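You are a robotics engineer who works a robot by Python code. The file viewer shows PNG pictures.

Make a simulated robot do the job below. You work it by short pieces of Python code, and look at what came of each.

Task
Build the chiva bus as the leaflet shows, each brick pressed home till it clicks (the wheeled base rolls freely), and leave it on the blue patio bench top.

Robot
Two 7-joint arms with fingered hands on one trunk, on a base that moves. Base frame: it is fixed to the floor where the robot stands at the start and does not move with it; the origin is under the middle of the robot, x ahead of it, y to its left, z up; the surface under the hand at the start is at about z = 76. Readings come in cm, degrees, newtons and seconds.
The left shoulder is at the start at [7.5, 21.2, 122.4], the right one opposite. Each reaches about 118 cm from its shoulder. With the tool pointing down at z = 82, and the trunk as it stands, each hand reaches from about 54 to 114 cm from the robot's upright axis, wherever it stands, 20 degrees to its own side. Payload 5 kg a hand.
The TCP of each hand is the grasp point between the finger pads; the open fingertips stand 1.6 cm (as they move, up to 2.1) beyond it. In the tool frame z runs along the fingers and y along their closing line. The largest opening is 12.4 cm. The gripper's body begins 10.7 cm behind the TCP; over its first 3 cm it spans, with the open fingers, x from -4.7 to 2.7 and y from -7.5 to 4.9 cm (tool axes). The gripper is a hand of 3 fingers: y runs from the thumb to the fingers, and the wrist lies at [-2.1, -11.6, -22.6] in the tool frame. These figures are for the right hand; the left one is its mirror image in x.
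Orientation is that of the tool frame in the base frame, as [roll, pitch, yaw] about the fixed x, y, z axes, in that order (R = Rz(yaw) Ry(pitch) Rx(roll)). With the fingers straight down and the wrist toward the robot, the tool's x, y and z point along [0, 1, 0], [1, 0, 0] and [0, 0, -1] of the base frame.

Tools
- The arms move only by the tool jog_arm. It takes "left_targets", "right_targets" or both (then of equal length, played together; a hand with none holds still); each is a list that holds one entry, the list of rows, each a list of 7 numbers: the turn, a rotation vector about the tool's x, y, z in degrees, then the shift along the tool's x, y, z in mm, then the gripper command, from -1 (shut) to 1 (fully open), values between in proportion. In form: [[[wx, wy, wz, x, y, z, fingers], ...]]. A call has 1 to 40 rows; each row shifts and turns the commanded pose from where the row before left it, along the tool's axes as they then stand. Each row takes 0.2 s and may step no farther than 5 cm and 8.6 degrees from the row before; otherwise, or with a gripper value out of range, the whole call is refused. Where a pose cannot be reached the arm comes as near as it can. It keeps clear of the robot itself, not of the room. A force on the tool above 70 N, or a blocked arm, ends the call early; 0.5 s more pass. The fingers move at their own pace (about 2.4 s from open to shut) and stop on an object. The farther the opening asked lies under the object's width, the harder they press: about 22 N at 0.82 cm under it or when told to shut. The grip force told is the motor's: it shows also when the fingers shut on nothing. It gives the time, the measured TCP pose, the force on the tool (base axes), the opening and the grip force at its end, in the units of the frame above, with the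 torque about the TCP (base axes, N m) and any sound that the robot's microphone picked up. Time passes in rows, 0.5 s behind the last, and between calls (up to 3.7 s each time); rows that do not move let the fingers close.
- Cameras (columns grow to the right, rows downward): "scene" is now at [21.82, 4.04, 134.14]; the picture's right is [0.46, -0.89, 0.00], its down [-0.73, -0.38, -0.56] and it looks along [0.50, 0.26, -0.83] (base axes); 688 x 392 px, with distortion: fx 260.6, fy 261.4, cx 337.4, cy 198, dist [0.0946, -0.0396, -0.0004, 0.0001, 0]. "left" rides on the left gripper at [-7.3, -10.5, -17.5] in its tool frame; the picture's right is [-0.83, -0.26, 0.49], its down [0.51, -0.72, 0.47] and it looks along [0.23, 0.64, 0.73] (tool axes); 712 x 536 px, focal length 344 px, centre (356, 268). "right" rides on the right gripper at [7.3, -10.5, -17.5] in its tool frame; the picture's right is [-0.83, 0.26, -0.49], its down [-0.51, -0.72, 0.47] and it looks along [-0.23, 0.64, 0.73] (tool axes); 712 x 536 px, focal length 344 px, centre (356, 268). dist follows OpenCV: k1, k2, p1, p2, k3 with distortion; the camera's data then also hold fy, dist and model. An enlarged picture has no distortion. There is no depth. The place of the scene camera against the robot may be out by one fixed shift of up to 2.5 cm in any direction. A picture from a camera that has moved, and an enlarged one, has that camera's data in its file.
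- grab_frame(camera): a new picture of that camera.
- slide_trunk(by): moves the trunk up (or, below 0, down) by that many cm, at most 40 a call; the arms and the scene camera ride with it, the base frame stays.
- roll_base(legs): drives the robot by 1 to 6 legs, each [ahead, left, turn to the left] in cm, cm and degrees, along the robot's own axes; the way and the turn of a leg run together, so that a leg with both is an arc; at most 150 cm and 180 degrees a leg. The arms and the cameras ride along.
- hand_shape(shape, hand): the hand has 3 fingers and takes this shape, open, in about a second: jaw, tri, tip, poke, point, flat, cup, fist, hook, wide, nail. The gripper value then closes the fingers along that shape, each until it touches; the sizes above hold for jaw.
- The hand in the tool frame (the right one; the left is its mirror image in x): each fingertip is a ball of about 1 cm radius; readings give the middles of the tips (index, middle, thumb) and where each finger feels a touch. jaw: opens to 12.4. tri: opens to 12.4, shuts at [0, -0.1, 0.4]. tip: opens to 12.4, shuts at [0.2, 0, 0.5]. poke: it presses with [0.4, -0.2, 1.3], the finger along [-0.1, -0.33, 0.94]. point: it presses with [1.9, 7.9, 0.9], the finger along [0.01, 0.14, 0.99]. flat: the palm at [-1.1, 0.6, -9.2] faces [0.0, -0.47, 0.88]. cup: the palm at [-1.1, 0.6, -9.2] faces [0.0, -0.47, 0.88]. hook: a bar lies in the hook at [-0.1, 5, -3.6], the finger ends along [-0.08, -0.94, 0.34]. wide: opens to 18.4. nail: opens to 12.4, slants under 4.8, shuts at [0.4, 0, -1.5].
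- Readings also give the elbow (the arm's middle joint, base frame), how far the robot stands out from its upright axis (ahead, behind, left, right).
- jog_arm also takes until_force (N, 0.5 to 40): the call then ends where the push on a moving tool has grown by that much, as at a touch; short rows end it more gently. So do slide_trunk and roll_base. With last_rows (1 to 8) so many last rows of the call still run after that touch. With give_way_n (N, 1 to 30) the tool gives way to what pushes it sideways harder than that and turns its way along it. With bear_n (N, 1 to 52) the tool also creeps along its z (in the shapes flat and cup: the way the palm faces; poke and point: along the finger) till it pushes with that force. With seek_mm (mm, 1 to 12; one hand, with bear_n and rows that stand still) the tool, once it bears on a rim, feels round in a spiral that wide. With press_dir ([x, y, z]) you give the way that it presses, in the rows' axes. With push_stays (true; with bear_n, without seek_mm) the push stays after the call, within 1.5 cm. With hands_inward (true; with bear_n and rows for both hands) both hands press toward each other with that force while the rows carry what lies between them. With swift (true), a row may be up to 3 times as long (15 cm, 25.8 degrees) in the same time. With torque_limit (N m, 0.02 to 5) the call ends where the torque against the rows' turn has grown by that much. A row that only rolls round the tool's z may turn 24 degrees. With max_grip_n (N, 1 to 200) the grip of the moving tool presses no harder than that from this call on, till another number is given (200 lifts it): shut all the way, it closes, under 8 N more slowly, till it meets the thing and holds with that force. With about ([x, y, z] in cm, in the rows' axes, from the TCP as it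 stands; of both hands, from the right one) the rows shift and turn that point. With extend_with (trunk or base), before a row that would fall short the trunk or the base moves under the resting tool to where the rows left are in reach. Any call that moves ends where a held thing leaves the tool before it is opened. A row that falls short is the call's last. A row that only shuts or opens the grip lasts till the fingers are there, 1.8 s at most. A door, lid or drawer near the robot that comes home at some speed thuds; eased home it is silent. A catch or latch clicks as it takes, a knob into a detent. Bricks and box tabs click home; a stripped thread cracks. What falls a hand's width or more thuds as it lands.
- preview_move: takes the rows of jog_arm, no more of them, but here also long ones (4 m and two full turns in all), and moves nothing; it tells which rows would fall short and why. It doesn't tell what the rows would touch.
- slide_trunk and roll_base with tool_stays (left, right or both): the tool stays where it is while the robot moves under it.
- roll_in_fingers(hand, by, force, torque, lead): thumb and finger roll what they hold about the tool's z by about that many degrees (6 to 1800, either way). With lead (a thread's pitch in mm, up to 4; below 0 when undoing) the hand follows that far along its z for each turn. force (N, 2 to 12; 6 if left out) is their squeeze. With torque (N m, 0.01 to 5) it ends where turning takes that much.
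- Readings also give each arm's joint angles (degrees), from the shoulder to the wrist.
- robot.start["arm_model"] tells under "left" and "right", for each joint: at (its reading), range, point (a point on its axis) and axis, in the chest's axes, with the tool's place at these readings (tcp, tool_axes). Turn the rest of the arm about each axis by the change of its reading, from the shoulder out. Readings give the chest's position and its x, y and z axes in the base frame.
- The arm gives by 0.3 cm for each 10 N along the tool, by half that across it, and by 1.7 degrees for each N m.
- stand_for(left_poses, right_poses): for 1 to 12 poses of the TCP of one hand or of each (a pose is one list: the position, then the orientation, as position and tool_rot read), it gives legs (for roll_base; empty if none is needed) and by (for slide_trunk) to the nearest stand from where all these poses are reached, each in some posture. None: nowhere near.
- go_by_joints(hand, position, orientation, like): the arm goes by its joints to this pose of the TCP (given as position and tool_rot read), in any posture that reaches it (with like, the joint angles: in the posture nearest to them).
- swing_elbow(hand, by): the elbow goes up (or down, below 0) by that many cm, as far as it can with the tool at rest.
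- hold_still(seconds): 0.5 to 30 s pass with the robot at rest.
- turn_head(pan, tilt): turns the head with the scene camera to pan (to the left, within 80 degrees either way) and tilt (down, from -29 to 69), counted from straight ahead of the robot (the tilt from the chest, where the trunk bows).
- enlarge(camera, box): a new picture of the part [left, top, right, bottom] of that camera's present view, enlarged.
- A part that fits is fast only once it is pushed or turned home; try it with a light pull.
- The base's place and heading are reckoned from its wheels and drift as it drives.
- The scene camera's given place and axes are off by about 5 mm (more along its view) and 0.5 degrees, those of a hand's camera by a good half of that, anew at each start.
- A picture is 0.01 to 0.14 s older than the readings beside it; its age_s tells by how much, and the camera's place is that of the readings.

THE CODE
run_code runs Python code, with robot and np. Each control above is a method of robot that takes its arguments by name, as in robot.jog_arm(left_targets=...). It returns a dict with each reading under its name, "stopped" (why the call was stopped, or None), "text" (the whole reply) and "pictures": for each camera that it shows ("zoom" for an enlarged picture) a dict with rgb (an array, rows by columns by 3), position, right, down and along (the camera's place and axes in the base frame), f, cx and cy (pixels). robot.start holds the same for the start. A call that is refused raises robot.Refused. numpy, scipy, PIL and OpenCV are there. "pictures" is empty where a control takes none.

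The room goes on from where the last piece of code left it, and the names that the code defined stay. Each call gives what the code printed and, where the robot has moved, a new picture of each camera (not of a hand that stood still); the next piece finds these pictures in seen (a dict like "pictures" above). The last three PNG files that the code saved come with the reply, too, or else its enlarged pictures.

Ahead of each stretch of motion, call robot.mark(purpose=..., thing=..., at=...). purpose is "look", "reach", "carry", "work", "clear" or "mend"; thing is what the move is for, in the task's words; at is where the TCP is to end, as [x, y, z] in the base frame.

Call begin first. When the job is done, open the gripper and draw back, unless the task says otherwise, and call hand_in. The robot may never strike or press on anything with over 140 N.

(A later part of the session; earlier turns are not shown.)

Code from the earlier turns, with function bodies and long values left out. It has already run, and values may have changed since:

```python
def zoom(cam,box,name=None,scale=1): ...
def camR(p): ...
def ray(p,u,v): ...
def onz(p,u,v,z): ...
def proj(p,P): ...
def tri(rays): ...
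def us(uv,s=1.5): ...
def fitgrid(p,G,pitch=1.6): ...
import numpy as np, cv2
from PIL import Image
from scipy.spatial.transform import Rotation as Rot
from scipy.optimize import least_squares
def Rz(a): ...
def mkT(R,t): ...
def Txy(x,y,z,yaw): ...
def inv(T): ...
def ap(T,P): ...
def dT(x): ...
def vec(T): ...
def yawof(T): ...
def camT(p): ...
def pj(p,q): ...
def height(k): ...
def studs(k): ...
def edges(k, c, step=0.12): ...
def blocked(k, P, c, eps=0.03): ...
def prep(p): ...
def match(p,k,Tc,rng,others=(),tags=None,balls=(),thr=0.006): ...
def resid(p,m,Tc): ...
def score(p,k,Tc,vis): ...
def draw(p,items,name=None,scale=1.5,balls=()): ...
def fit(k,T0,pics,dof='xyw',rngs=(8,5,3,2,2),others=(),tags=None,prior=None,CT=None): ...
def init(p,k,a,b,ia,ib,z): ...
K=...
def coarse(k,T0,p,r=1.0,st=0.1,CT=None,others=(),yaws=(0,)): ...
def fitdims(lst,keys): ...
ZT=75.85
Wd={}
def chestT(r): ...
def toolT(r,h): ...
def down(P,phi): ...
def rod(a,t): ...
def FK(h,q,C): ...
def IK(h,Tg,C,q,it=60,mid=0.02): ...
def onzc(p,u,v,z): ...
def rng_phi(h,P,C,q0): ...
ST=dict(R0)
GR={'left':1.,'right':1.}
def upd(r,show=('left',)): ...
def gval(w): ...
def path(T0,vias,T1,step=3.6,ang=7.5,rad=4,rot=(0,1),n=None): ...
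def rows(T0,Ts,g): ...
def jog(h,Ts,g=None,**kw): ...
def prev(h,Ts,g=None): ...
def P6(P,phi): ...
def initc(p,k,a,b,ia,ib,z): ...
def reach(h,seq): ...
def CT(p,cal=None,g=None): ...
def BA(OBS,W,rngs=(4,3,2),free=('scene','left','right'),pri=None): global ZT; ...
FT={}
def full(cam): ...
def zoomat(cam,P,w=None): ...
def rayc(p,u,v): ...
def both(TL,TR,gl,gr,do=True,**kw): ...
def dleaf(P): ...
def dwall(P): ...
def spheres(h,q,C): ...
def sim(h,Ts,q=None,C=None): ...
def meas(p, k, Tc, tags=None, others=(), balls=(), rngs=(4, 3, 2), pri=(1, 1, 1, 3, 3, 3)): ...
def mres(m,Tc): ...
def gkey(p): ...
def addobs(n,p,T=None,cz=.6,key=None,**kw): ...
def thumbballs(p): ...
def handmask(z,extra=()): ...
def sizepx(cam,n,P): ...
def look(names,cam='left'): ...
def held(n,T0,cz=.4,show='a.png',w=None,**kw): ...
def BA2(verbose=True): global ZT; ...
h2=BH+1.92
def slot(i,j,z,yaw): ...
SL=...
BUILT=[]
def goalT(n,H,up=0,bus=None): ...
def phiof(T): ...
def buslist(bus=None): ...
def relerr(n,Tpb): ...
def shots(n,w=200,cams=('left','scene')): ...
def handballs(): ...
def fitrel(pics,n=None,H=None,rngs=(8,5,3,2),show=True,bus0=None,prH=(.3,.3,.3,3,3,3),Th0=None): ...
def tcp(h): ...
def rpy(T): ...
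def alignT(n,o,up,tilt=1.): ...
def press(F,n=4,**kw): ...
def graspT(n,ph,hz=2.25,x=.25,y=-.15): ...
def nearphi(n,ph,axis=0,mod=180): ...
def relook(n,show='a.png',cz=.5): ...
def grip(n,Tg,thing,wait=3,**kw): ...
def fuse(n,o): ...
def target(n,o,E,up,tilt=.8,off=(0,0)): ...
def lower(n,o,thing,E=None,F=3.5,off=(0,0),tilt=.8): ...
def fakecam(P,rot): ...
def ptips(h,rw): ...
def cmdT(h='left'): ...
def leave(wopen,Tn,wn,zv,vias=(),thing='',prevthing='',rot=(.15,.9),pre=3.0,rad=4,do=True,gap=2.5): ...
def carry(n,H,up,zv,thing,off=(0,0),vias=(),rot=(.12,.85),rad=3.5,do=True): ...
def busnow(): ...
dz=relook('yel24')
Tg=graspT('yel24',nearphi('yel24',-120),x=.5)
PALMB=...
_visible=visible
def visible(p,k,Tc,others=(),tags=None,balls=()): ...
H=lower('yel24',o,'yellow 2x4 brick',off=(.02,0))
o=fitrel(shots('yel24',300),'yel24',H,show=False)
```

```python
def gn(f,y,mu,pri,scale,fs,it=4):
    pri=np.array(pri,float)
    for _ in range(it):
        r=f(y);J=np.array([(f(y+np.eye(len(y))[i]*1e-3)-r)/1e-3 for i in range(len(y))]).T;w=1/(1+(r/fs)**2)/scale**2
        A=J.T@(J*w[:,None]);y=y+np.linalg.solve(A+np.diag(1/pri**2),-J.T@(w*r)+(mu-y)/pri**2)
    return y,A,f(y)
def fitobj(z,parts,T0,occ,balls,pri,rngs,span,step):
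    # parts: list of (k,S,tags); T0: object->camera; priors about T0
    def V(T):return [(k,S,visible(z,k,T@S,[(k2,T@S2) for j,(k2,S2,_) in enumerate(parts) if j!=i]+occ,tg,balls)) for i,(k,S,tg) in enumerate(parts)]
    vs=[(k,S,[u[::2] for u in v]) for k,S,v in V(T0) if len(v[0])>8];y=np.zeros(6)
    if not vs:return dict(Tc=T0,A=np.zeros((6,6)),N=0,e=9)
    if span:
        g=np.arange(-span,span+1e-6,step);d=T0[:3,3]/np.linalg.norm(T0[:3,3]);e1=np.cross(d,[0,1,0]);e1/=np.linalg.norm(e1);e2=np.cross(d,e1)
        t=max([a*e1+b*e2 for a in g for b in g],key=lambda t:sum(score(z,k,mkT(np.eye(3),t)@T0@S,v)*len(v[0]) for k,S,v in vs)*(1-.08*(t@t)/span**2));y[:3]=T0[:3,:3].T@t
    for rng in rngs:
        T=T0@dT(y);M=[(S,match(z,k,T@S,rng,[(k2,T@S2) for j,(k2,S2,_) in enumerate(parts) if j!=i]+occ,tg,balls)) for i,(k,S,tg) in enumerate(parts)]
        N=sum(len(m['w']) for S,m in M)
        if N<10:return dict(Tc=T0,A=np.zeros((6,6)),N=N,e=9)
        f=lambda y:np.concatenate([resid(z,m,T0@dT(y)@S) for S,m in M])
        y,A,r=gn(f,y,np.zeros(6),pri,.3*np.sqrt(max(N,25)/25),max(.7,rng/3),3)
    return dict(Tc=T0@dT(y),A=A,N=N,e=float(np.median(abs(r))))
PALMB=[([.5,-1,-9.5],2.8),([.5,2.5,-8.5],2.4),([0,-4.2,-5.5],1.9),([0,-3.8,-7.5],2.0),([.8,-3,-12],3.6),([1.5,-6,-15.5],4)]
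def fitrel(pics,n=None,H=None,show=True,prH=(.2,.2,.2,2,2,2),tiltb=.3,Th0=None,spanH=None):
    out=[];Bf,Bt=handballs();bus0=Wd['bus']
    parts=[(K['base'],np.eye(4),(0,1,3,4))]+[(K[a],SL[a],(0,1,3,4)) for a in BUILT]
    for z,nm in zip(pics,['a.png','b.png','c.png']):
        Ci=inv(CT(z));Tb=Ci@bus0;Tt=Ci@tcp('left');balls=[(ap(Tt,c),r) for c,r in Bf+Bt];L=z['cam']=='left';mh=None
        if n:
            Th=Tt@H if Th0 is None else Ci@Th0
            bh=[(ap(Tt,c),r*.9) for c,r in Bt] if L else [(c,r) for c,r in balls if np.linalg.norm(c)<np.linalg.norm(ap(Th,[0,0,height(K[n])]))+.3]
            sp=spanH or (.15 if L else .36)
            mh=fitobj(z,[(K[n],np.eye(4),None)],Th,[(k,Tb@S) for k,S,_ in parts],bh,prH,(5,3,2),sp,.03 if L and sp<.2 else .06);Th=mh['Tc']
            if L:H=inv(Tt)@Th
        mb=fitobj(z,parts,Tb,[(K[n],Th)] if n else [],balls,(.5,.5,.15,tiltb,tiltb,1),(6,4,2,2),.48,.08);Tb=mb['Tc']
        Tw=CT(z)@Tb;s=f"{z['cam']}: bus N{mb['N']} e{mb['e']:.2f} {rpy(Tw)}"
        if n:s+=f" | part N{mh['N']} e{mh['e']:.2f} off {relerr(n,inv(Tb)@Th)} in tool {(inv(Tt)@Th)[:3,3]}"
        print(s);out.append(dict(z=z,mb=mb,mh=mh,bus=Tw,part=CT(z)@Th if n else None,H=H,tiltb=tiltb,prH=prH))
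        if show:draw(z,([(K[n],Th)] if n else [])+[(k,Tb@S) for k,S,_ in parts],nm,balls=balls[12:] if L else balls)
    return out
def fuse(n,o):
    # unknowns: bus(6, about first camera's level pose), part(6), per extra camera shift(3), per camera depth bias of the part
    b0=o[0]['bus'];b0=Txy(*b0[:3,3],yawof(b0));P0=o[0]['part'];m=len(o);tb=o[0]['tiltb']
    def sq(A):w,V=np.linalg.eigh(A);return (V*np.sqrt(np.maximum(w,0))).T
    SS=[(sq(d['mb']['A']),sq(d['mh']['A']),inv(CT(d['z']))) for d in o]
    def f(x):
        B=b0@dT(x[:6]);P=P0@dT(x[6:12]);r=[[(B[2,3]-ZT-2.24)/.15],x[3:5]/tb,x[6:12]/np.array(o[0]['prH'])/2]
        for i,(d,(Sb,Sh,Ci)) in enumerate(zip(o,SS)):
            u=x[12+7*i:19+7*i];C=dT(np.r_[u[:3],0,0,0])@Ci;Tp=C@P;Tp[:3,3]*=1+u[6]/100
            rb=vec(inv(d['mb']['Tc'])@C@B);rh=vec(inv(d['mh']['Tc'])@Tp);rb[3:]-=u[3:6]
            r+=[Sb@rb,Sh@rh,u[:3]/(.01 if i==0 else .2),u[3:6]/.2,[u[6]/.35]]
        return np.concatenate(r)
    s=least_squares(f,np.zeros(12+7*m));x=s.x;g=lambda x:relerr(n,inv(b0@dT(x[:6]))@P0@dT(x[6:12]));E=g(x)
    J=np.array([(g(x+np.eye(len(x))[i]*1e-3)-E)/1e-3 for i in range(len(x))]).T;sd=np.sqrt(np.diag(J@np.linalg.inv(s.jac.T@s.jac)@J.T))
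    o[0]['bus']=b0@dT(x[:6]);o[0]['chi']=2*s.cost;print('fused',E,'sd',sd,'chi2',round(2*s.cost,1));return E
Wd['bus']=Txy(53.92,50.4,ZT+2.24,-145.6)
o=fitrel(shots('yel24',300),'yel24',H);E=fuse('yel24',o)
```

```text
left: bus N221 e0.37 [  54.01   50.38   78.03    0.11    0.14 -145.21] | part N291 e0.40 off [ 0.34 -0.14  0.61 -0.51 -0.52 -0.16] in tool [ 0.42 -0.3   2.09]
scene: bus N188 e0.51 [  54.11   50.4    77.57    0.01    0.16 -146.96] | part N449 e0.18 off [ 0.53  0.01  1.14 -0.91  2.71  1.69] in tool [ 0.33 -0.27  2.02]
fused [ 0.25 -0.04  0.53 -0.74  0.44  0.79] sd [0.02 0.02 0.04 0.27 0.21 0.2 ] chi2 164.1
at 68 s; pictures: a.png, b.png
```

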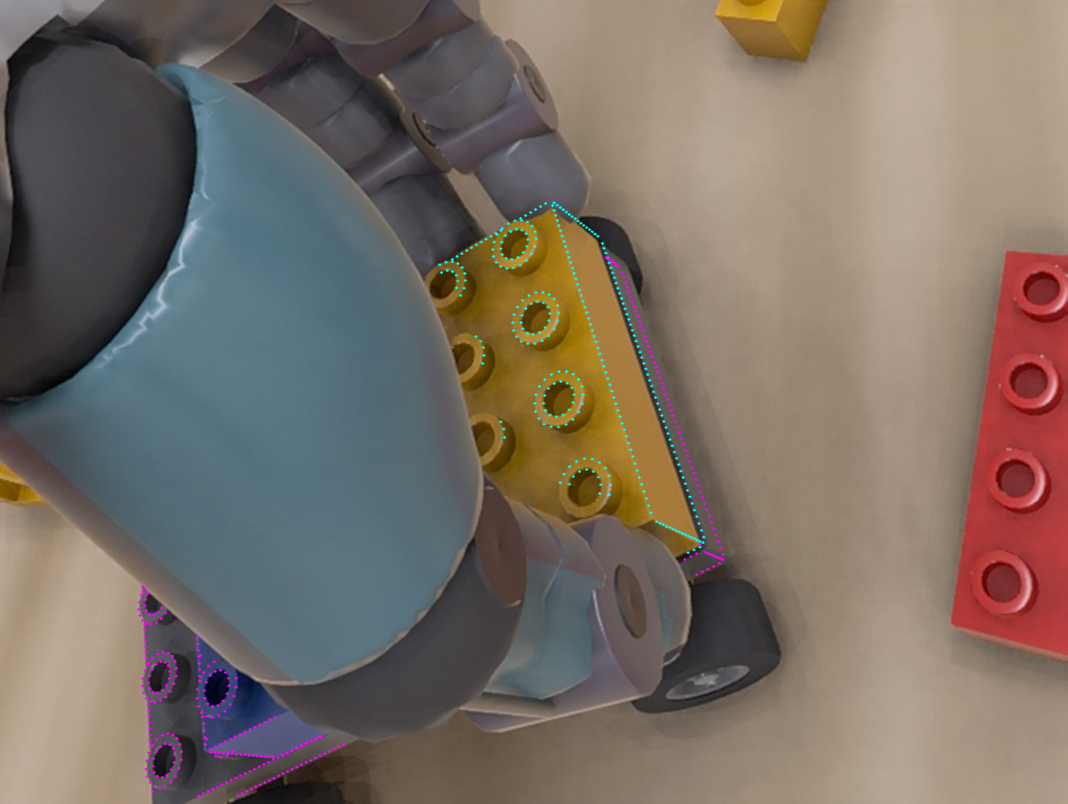

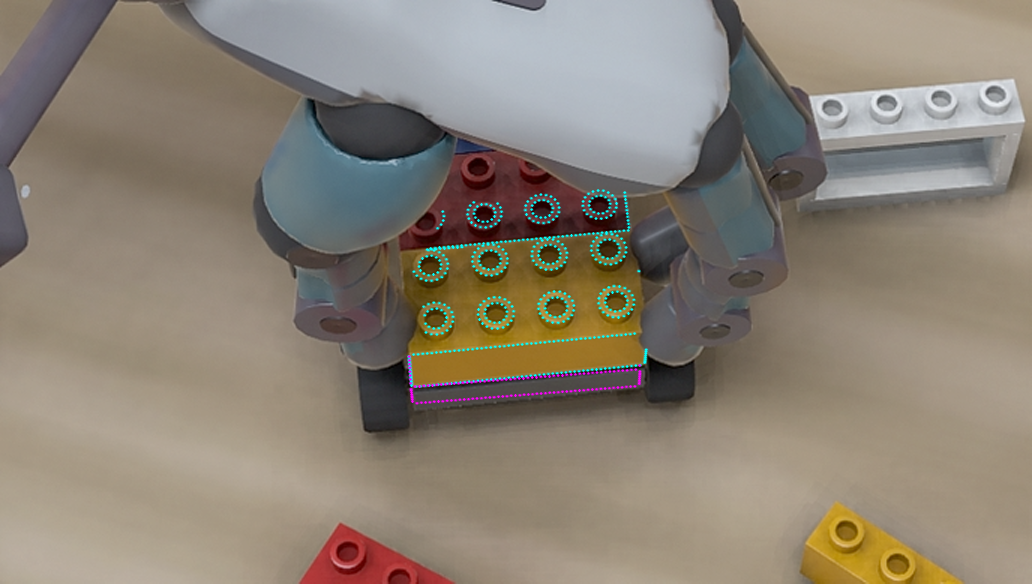

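```python
def fitrel(pics,n=None,H=None,show=True,prH=(.2,.2,.2,2,2,2),tiltb=.3,Th0=None,spanH=None,tagH=None,tagB=(0,1,3,4),spanB=.4):
    out=[];Bf,Bt=handballs();bus0=Wd['bus']
    parts=[(K['base'],np.eye(4),tagB)]+[(K[a],SL[a],(0,1,3,4)) for a in BUILT]
    for z,nm in zip(pics,['a.png','b.png','c.png']):
        Ci=inv(CT(z));Tb=Ci@bus0;Tt=Ci@tcp('left');balls=[(ap(Tt,c),r) for c,r in Bf+Bt];L=z['cam']=='left';mh=None
        if n:
            Th=Tt@H if Th0 is None else Ci@Th0
            bh=[(ap(Tt,c),r*.9) for c,r in Bt] if L else [(c,r) for c,r in balls if np.linalg.norm(c)<np.linalg.norm(ap(Th,[0,0,height(K[n])]))+.3]
            sp=spanH or (.12 if L else .36)
            mh=fitobj(z,[(K[n],np.eye(4),tagH)],Th,[(k,Tb@S) for k,S,_ in parts],bh,prH,(4,3,2),sp,.02 if L and sp<.2 else .04);Th=mh['Tc']
            if L:H=inv(Tt)@Th
        mb=fitobj(z,parts,Tb,[(K[n],Th)] if n else [],balls,(.5,.5,.15,tiltb,tiltb,1),(4,3,2,2),spanB,.05);Tb=mb['Tc']
        Tw=CT(z)@Tb;s=f"{z['cam']}: bus N{mb['N']} e{mb['e']:.2f} {rpy(Tw)}"
        if n:s+=f" | part N{mh['N']} e{mh['e']:.2f} off {relerr(n,inv(Tb)@Th)} in tool {(inv(Tt)@Th)[:3,3]}"
        print(s);out.append(dict(z=z,mb=mb,mh=mh,bus=Tw,part=CT(z)@Th if n else None,H=H,tiltb=tiltb,prH=prH))
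        if show:draw(z,([(K[n],Th)] if n else [])+[(k,Tb@S) for k,S,_ in parts],nm,balls=balls[12:] if L else balls)
    return out
H=H.copy();H[:3,3]=[.58,-.18,2.21];H[:3,:3]=(inv(down([0,0,0],-90))@Txy(0,0,0,-90))[:3,:3]@Rz(0)
H[:3,:3]=(inv(down([0,0,0],0)))[:3,:3]
o=fitrel(shots('yel24',260),'yel24',H,tagH=(0,1,3,4),tagB=(1,2,3,4));E=fuse('yel24',o)
```

```text
left: bus N183 e0.23 [  53.75   50.34   78.27   -0.13    0.04 -145.28] | part N235 e0.37 off [-0.09  0.12  0.19  0.4   2.13 -0.41] in tool [ 0.61 -0.15  2.27]
scene: bus N181 e0.23 [  53.59   50.19   78.28   -0.02   -0.19 -145.39] | part N389 e0.21 off [-0.1   0.01  0.27 -0.5   3.46 -0.08] in tool [ 0.42 -0.25  2.15]
fused [-0.03  0.03  0.33  0.12  2.37 -0.33] sd [0.02 0.02 0.03 0.27 0.24 0.2 ] chi2 16.4
at 68 s; pictures: a.png, b.png
```

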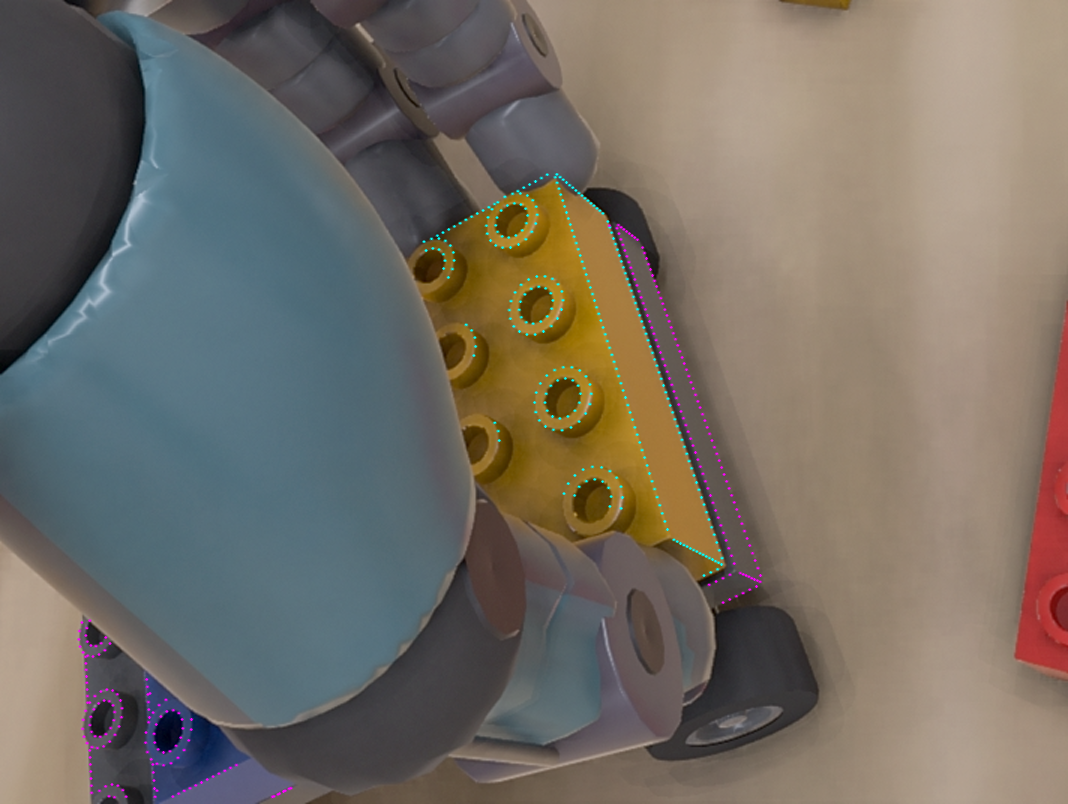

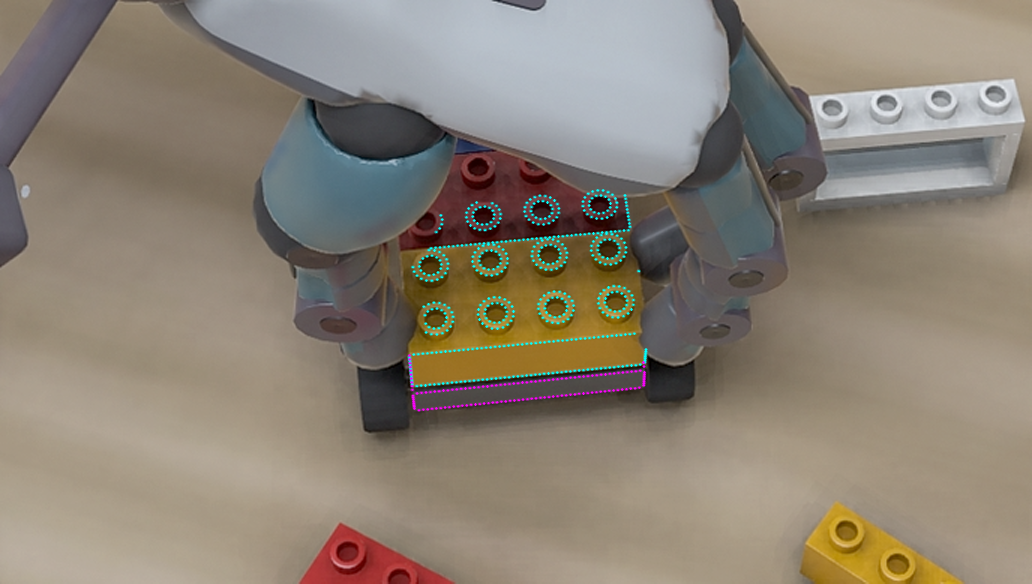

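```python
Ta,H=target('yel24',o,E,.33,tilt=1.)
robot.mark(purpose='work',thing='yellow 2x4 brick',at=list(Ta[:3,3]-[0,0,.3]))
r=jog('left',path(tcp('left'),[],Ta,n=2))
r=press(27,7)
o=fitrel(shots('yel24',260),'yel24',H,tagH=(0,1,3,4),tagB=(1,2,3,4));E=fuse('yel24',o)
```

```text
t 68.9 stopped None ["left joints allow a turn about the tool's z of: [210.0, -40.0]", 'stops so far: 1']
   left [49.42, 46.96, 81.63] [-179.1, 1.3, 35.9] F [-0.2, 0.4, -0.8] M [-0.01, -0.02, 0.0] w 5.52 g 21.5 [[-0.88, 3.7, 0.56], [1.62, 3.82, 0.51], [0.03, -4.13, 0.44]] [88.3, 73.1, -84.6, 135.5, 60.1, -44.2, 13.3] [('left_touch', [[-0.92, 2.96, 0.52], [1.65, 2.93, 0.52], [0.0, -3.31, 0.41]])]
t 70.8 stopped None ["left joints allow a turn about the tool's z of: [210.0, -130.0]", 'stops so far: 1']
   left [49.46, 47.0, 80.49] [-179.1, 1.0, 35.6] F [-0.2, -0.7, 10.2] M [0.1, -0.05, 0.01] w 5.48 g 21.9 [[-0.97, 3.46, 0.47], [1.58, 3.72, 0.45], [0.1, -4.03, 0.48]] [87.1, 72.7, -84.8, 134.9, 58.4, -43.5, 13.5] [('left_touch', [[-0.82, 2.87, 0.52], [1.59, 2.97, 0.38], [0.03, -3.43, 0.45]])]
left: bus N94 e0.53 [  54.18   50.09   78.4     0.24    0.47 -145.45] | part N191 e0.35 off [ 0.25 -0.26 -1.09 -0.91  0.64  0.4 ] in tool [ 0.5  -0.17  2.26]
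scene: bus N188 e0.31 [  53.6    50.14   78.07    0.      0.1  -145.37] | part N350 e0.45 off [-0.04  0.09 -0.75  0.88  2.12 -0.53] in tool [ 0.33 -0.19  2.22]
fused [-0.28  0.03 -1.48 -0.69  0.48  0.62] sd [0.04 0.03 0.06 0.33 0.38 0.22] chi2 231.4
at 71 s; pictures: scene, left, a.png, b.png
```

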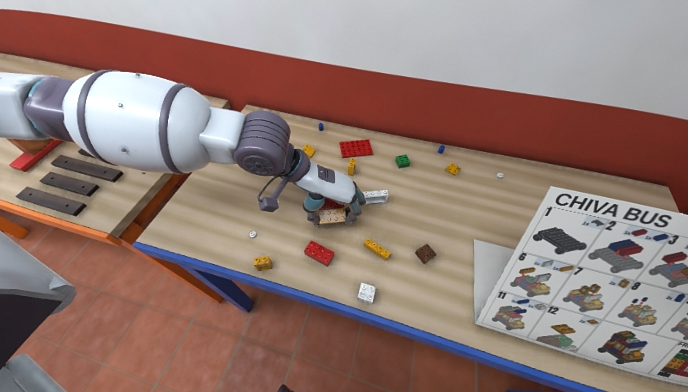

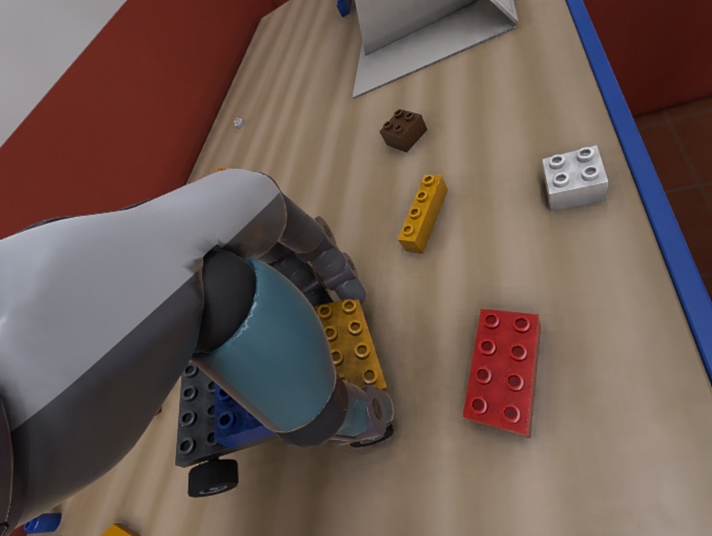

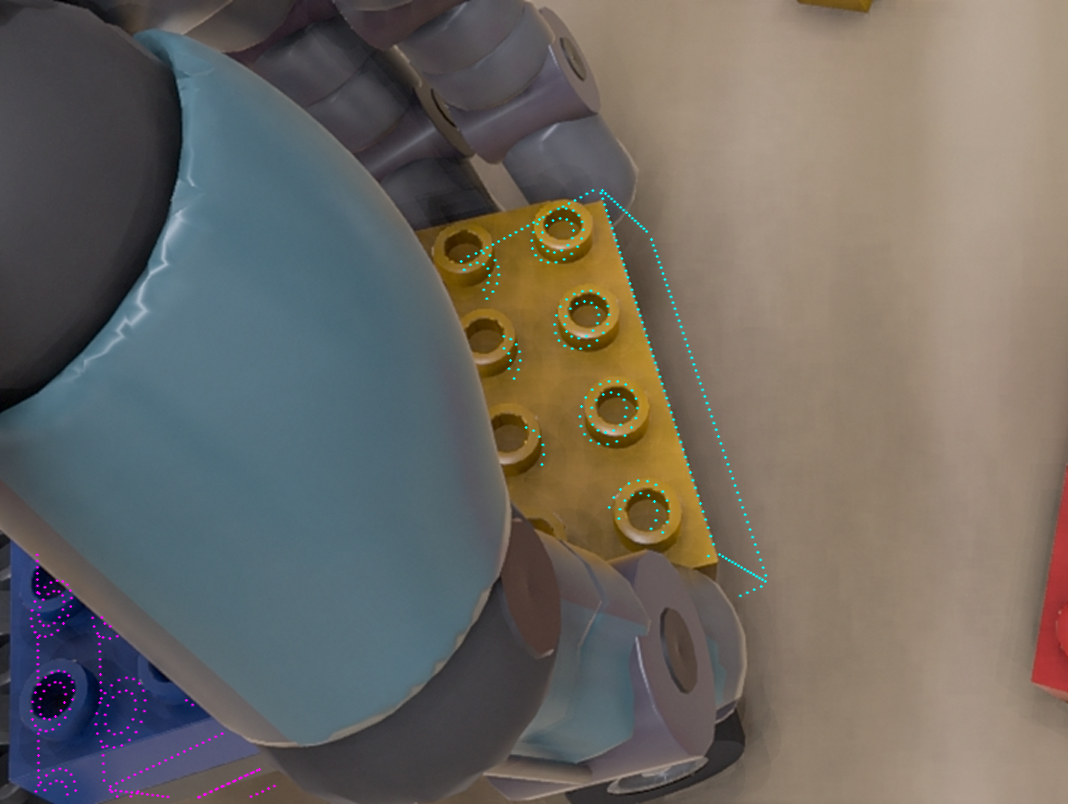

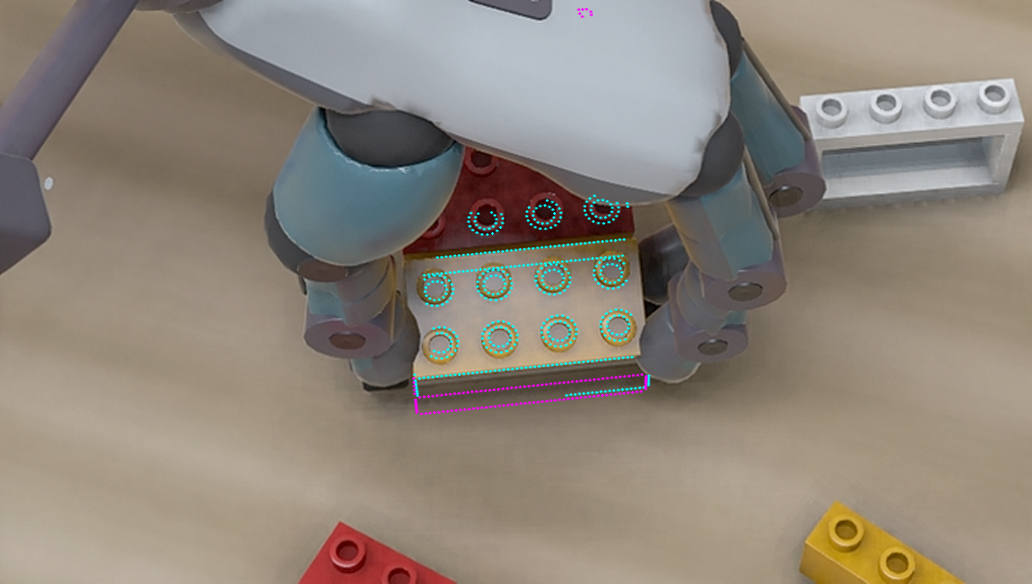

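```python
za=zoom('left',[150,260,450,520],'a.png',1.5);za['cam']='left'
zb2=zoomat('scene',ap(Wd['bus'],[3,0,2]));Image.fromarray(zb2['rgb']).resize((1032,588)).save('b.png')
FT.pop('right',None);fr=full('right');print(proj(fr,Wd['bus'][:3,3]))
Image.fromarray(fr['rgb']).save('c.png')
print(rpy(tcp('left')));cmdT();
```

```text
[[-333.43  183.42]]
[  49.62   47.01   80.49 -179.11    0.89   35.78]
  cmd-meas [-0.19  0.03 -0.48] [-0.1  -0.32  0.26] 5
at 71 s; pictures: scene, a.png, b.png, c.png
```

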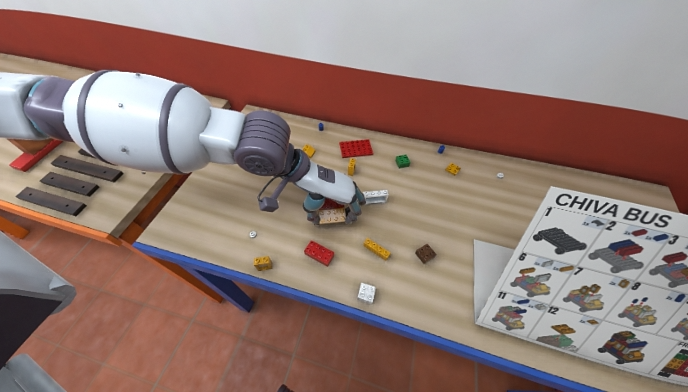

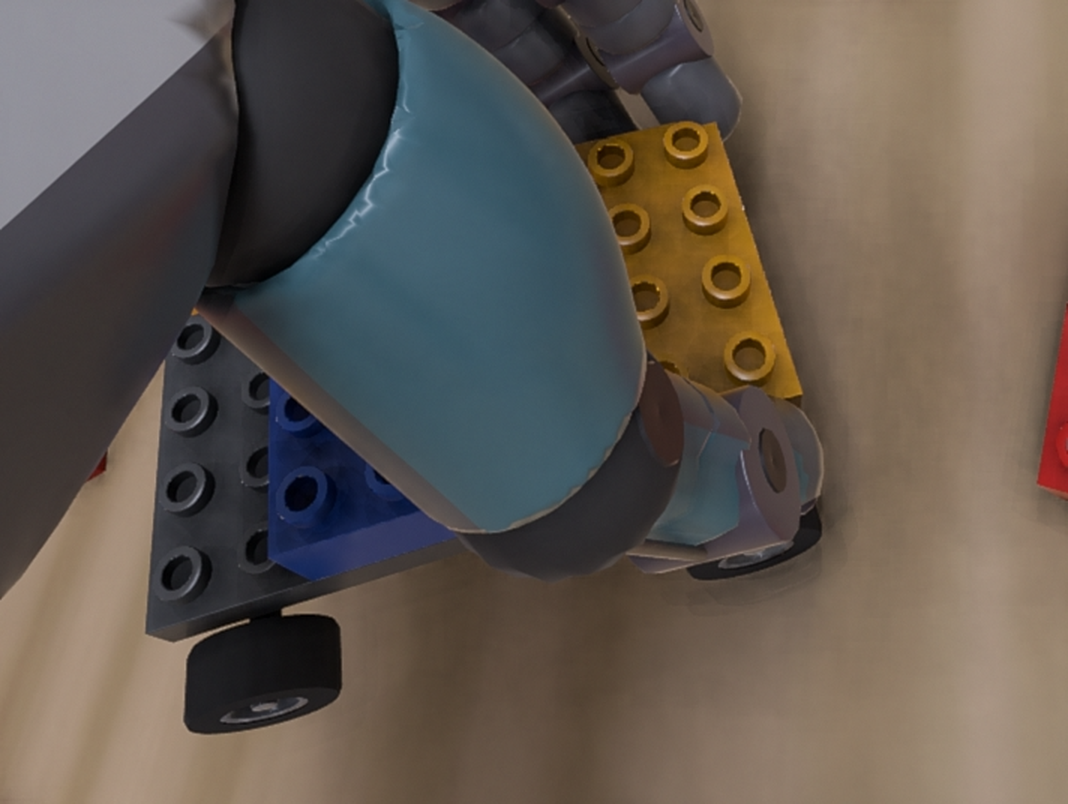

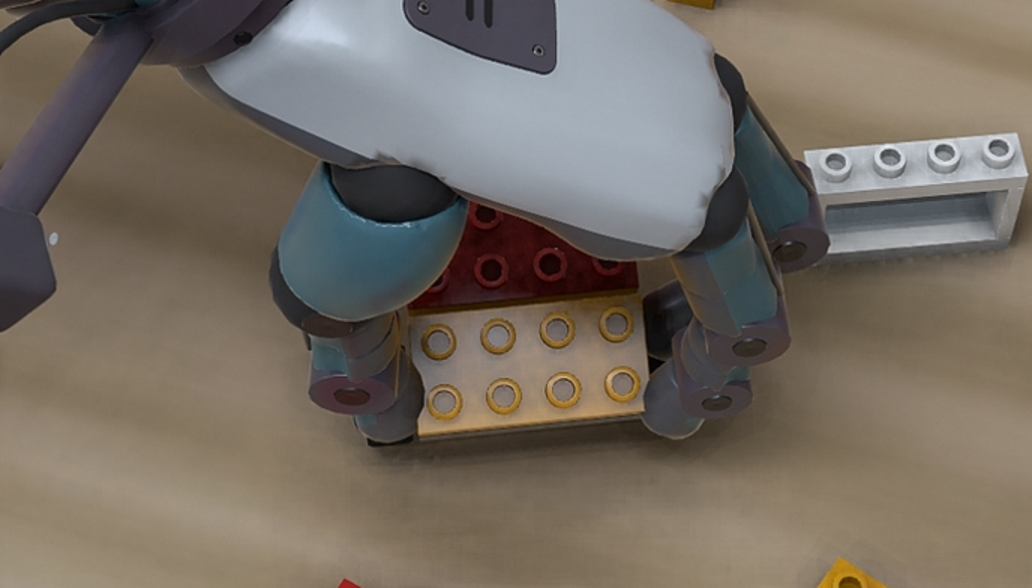

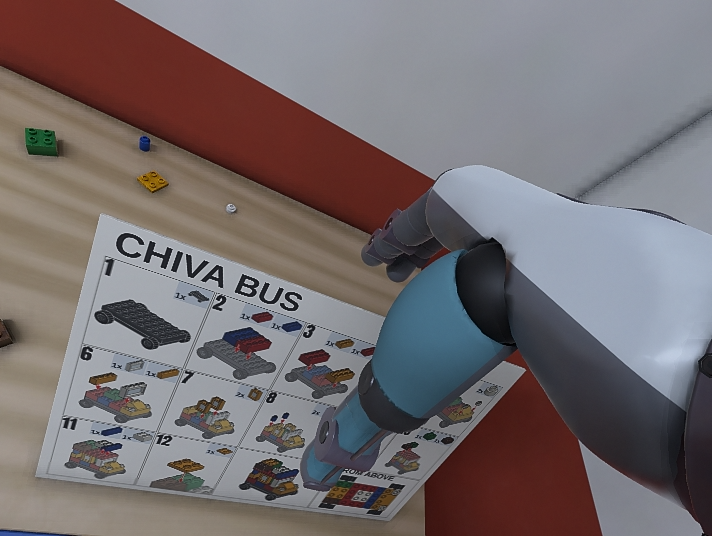

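```python
def tipped(bus,a,dx=0): return bus@Txy(4.9+dx,0,-.74,0)@dT([0,0,0,0,a,0])@Txy(-4.9,0,.74,0)
handmask(za);Ci=inv(CT(za));Bf,Bt=handballs();Tt=Ci@tcp('left');balls=[(ap(Tt,c),r) for c,r in Bt]
parts=[(K['base'],np.eye(4),None)]+[(K[a],SL[a],(0,1,3,4)) for a in BUILT]
b0=Txy(53.68,50.26,ZT+2.24,-145.3);best=[]
for a in np.arange(16,38,1.):
  for dx in np.arange(-2.8,-.4,.1):
    T=Ci@tipped(b0,a,dx);s=0;N=0
    for k,S in((K['base'],np.eye(4)),(K['blue24'],SL['blue24']),(K['yel24'],SL['yel24']@Txy(0,0,.15,0))):
        O,D,G=edges(k,inv(T@S)[:3,3],.3);uv=pj(za,ap(T@S,O));ii=np.round(uv).astype(int);m=(ii[:,0]>2)&(ii[:,0]<709)&(ii[:,1]>2)&(ii[:,1]<533)&np.isin(G,(0,3,4))
        m[m]&=~za['mask'][ii[m,1],ii[m,0]]
        if k==K['base']:m&=O[:,0]<-4.5
        if m.sum():s+=score(za,k,T@S,(O[m],D[m],G[m]))*m.sum();N+=m.sum()
    best.append((s/N,a,dx))
best.sort(reverse=True);print(best[:4]);_,a,dx=best[0]
Tb=Ci@tipped(b0,a,dx)
mh=fitobj(za,[(K['yel24'],np.eye(4),(0,3,4))],Tb@SL['yel24']@Txy(0,0,.15,0),[],balls,(.4,.4,.4,4,4,2),(5,3,2),.4,.05)
mb=fitobj(za,parts,Tb,[(K['yel24'],mh['Tc'])],balls,(.5,.5,.5,2,4,2),(5,3,2),.4,.05)
Bt_=CT(za)@mb['Tc'];print(mb['N'],mb['e'],rpy(Bt_),'axle',ap(Bt_,[4.9,0,-.74]),ZT+1.5,mh['N'],mh['e'],relerr('yel24',inv(mb['Tc'])@mh['Tc']))
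draw(za,[(K['yel24'],mh['Tc'])]+[(k,mb['Tc']@S) for k,S,_ in parts],'a.png',balls=balls);
```

```text
[(np.float64(0.3649942603077288), np.float64(22.0), np.float64(-1.1999999999999984)), (np.float64(0.3533430951905538), np.float64(23.0), np.float64(-1.2999999999999985)), (np.float64(0.33972847954671187), np.float64(23.0), np.float64(-1.4999999999999987)), (np.float64(0.33758975554395604), np.float64(23.0), np.float64(-1.3999999999999986))]
461 0.361295586352108 [  54.37   50.7    79.96   -0.14   22.08 -145.22] axle [50.87 48.27 77.43] 77.39210047125886 235 0.2503927003919969 [ 0.06 -0.06  0.26  0.17  4.6  -0.12]
at 71 s; pictures: a.png
```

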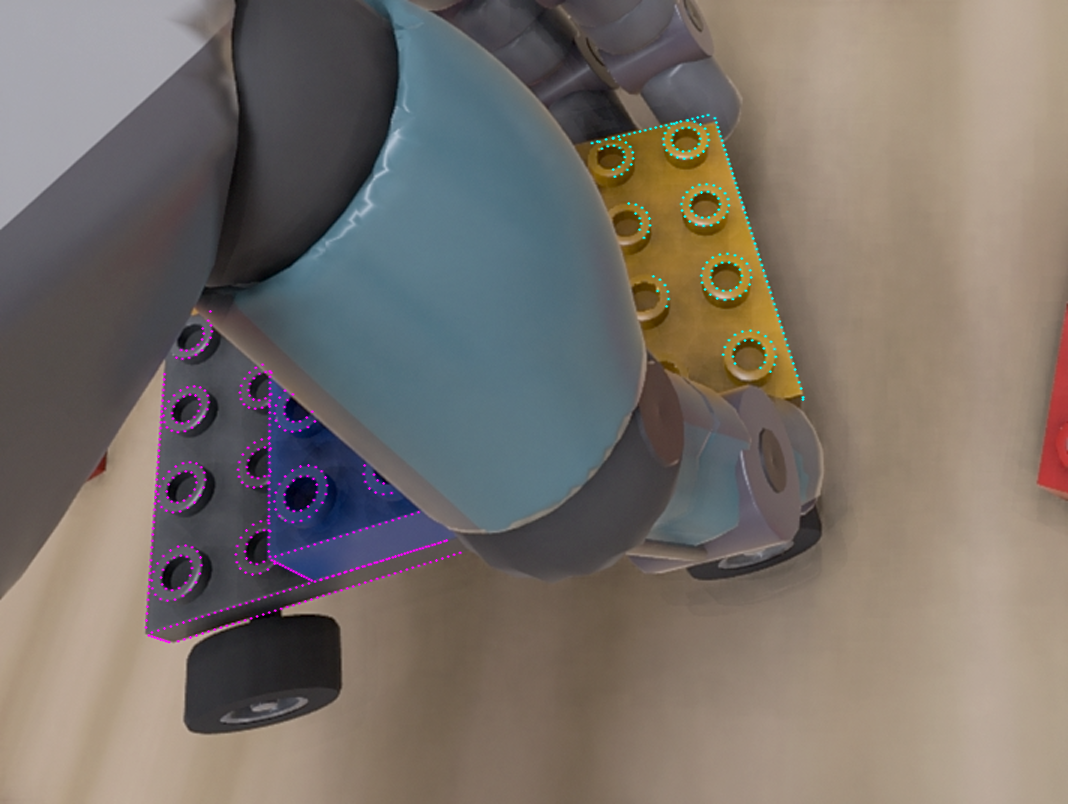

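```python
Py=CT(za)@mh['Tc'];Tm=tcp('left');Tc=cmdT();Hy=inv(Tm)@Py;Er=relerr('yel24',inv(mb['Tc'])@mh['Tc'])
ax=ap(Bt_,[4.9,0,-.74]);blev=Txy(*ax,yawof(Bt_))@Txy(-4.9,0,.74,0);Ts=[]
for s in [0,.08,.2,.35,.5,.65,.8,.92,1,1]:
    B=tipped(blev,22.08*(1-s));P=B@mkT(Rot.from_rotvec(np.radians(Er[3:]*[1,1-s,1])).as_matrix()@SL['yel24'][:3,:3],SL['yel24'][:3,3]+Er[:3])
    T=P@inv(Hy);T[2,3]-=.15*(1-s)+.03;Ts.append(T)
rw=rows(Tc,Ts,-1);print(robot.preview_move(left_targets=[rw])['text']);sim('left',Ts);print(rpy(Ts[0]),rpy(Ts[-1]))
robot.mark(purpose='mend',thing='wheeled base',at=list(Ts[-1][:3,3]))
r=upd(robot.jog_arm(left_targets=[rw],until_force=12))
Wd['bus']=Txy(*blev[:2,3],ZT+2.24,yawof(blev))
o=fitrel(shots('yel24',300),'yel24',Hy,tagH=(0,1,3,4),tagB=(1,2,3,4),prH=(.3,.3,.3,4,4,2))
```

```text
cmd-meas [-0.19  0.03 -0.48] [-0.1  -0.32  0.26] 5
every row is in reach
left fingertips at the last pose, as now bent (base frame): [[51.9, 44.4, 80.8], [53.9, 45.5, 79.7], [48.3, 51.0, 80.6]]
left leaf (30.0, 'hand', 0) wall (23.9, 'fore', 8) err 0.0 q [ 85.  71. -79. 119. 106. -45. -15.] elbow [ 24.04  94.29 111.63]
[  49.61   47.01   80.31 -179.24    0.88   35.72] [  50.76   47.81   80.93 -178.76   27.56   35.84]
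t 74.0 stopped None ["left joints allow a turn about the tool's z of: [170.0, -160.0]", 'stops so far: 1']
   left [50.85, 47.82, 81.07] [-179.0, 27.2, 35.8] F [0.1, -0.8, 1.0] M [0.09, -0.16, 0.03] w 5.45 g 21.9 [[-0.97, 3.46, 0.47], [1.58, 3.72, 0.45], [0.03, -4.03, 0.38]] [86.8, 71.0, -81.9, 119.3, 106.2, -44.3, -14.8] [('left_touch', [[-0.9, 2.92, 0.5], [1.61, 3.01, 0.61], [-0.08, -3.44, 0.38]])]
left: bus N240 e0.47 [  55.06   51.04   78.43   -0.38   -0.54 -144.21] | part N259 e0.25 off [ 0.04 -0.01  0.23  0.64  3.03 -0.18] in tool [ 1.12 -0.29  1.32]
scene: bus N618 e0.32 [  54.8    50.93   78.32    0.12   -0.5  -144.69] | part N365 e0.25 off [-0.06 -0.01  0.18 -0.43  4.52  0.28] in tool [ 1.05 -0.4   1.55]
at 74 s; pictures: scene, left, a.png, b.png
```

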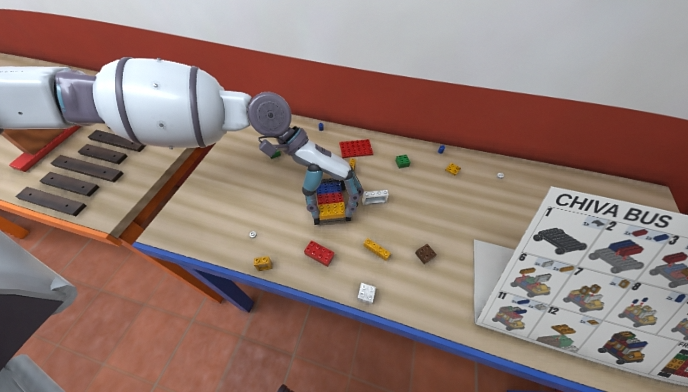

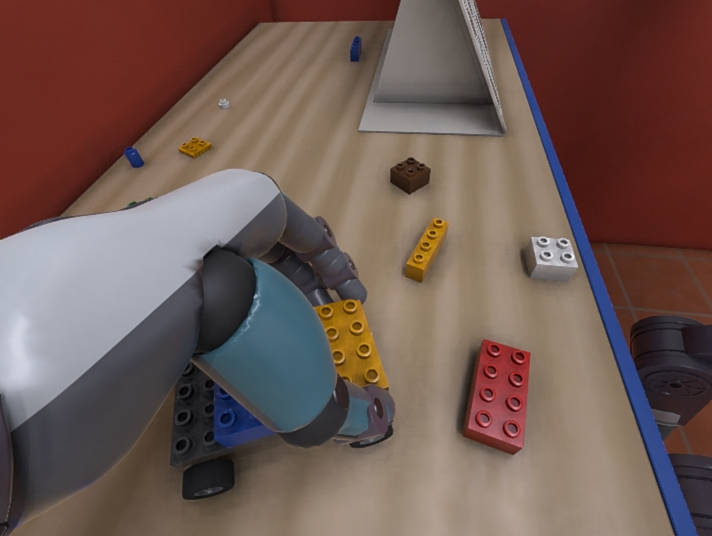

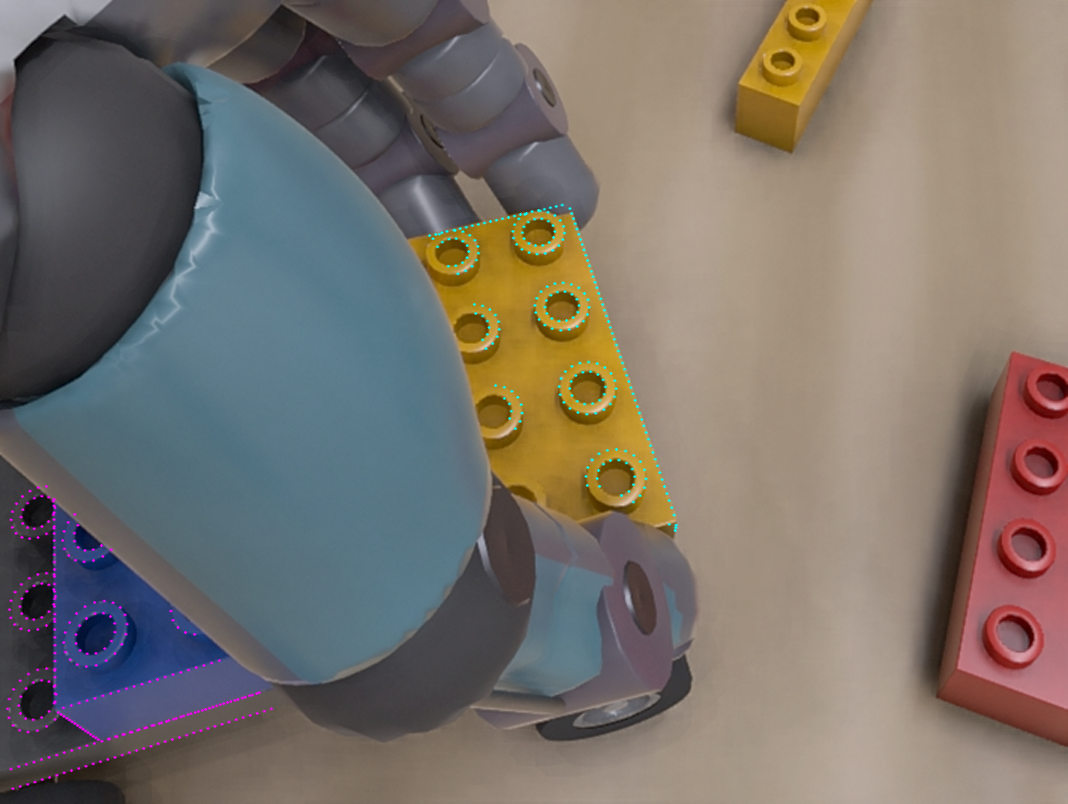

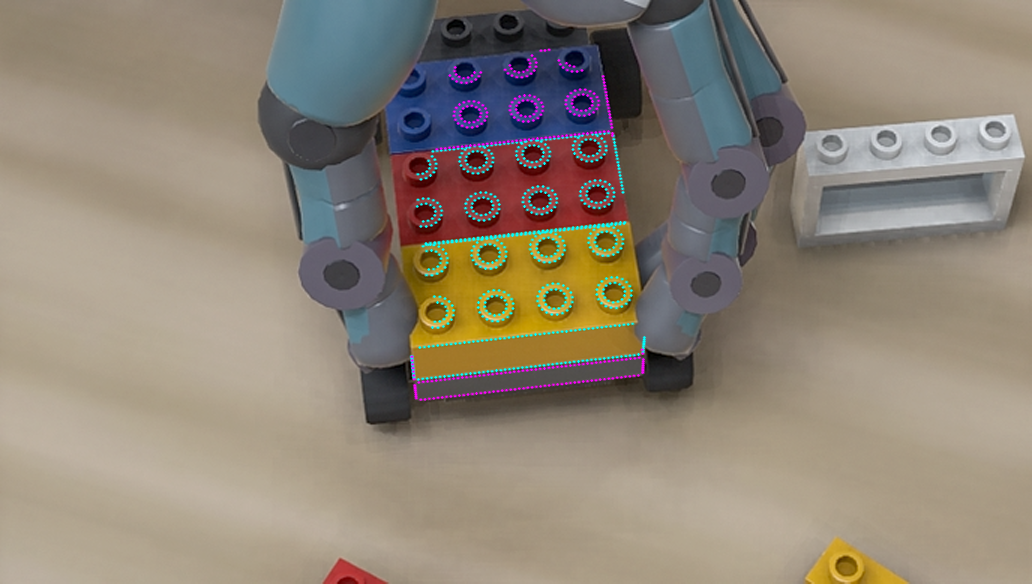

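```python
Wd['bus']=Txy(54.92,50.98,ZT+2.24,-144.6);phW=-54.6
Tc=cmdT();Tm=tcp('left')
Pp=ap(Wd['bus'],[4.3,0,h2+.45+.2]);Tpk=down(Pp,phW)@Txy(.4,.2,-1.3,0);Thi=Tpk.copy();Thi[2,3]+=2.0
robot.mark(purpose='mend',thing='yellow 2x4 brick',at=list(Tpk[:3,3]))
Ts=path(Tm,[Tm[:3,3]+[0,0,2.5]],Thi,rad=1.5,rot=(.15,1))
r=upd(robot.jog_arm(left_targets=[rows(Tc,[Tm,Tm]+Ts,[-1]+[gval(7.4)]*(len(Ts)+1))]));GR['left']=gval(7.4)
r=upd(robot.hand_shape(shape='poke',hand='left'));GR['left']=1.
o=fitrel([zoomat('left',ap(Wd['bus'],[3,0,3]),280),zoomat('scene',ap(Wd['bus'],[3,0,3]))],'yel24',None,Th0=Wd['bus']@SL['yel24']@Txy(0,0,.2,0),tagH=(0,1,3,4),tagB=(1,2,3,4),prH=(.3,.3,.3,4,4,2),spanH=.4)
```

```text
cmd-meas [-0.22  0.08 -0.48] [ 0.23 -0.27 -0.06] 6
t 77.3 stopped None ["left joints allow a turn about the tool's z of: [200.0, -50.0]", 'stops so far: 1']
   left [51.88, 48.46, 84.98] [179.8, 0.0, 35.4] F [-0.6, -0.5, -0.3] M [0.03, 0.02, -0.01] w 7.41 g 0.0 [[-0.9, 4.73, 0.5], [1.59, 4.6, 0.4], [0.07, -4.87, 0.42]] [91.9, 74.6, -82.9, 134.6, 66.5, -44.8, 8.5] []
t 78.9 stopped None ['stops so far: 1']
   left [51.87, 48.48, 84.98] [179.8, 0.1, 35.4] F [0.0, 0.4, 0.0] M [-0.03, 0.0, 0.02] w 0.01 g 0.2 [[-0.38, 0.46, 0.58], [1.29, -0.44, -5.47], [-1.51, -0.09, -4.54]] [91.9, 74.7, -82.9, 134.6, 66.6, -44.7, 8.4] []
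left: bus N511 e0.28 [  55.01   50.92   78.34   -0.27   -0.23 -143.57] | part N408 e0.31 off [-0.02  0.02  0.13  0.54  3.74 -0.1 ] in tool [-0.8  -0.16  5.73]
scene: bus N367 e0.32 [  54.85   50.82   78.32    0.18   -0.12 -143.75] | part N470 e0.22 off [ 0.07 -0.01  0.33 -0.36  4.18  0.24] in tool [-1.08 -0.23  5.56]
at 79 s; pictures: scene, left, a.png, b.png
```

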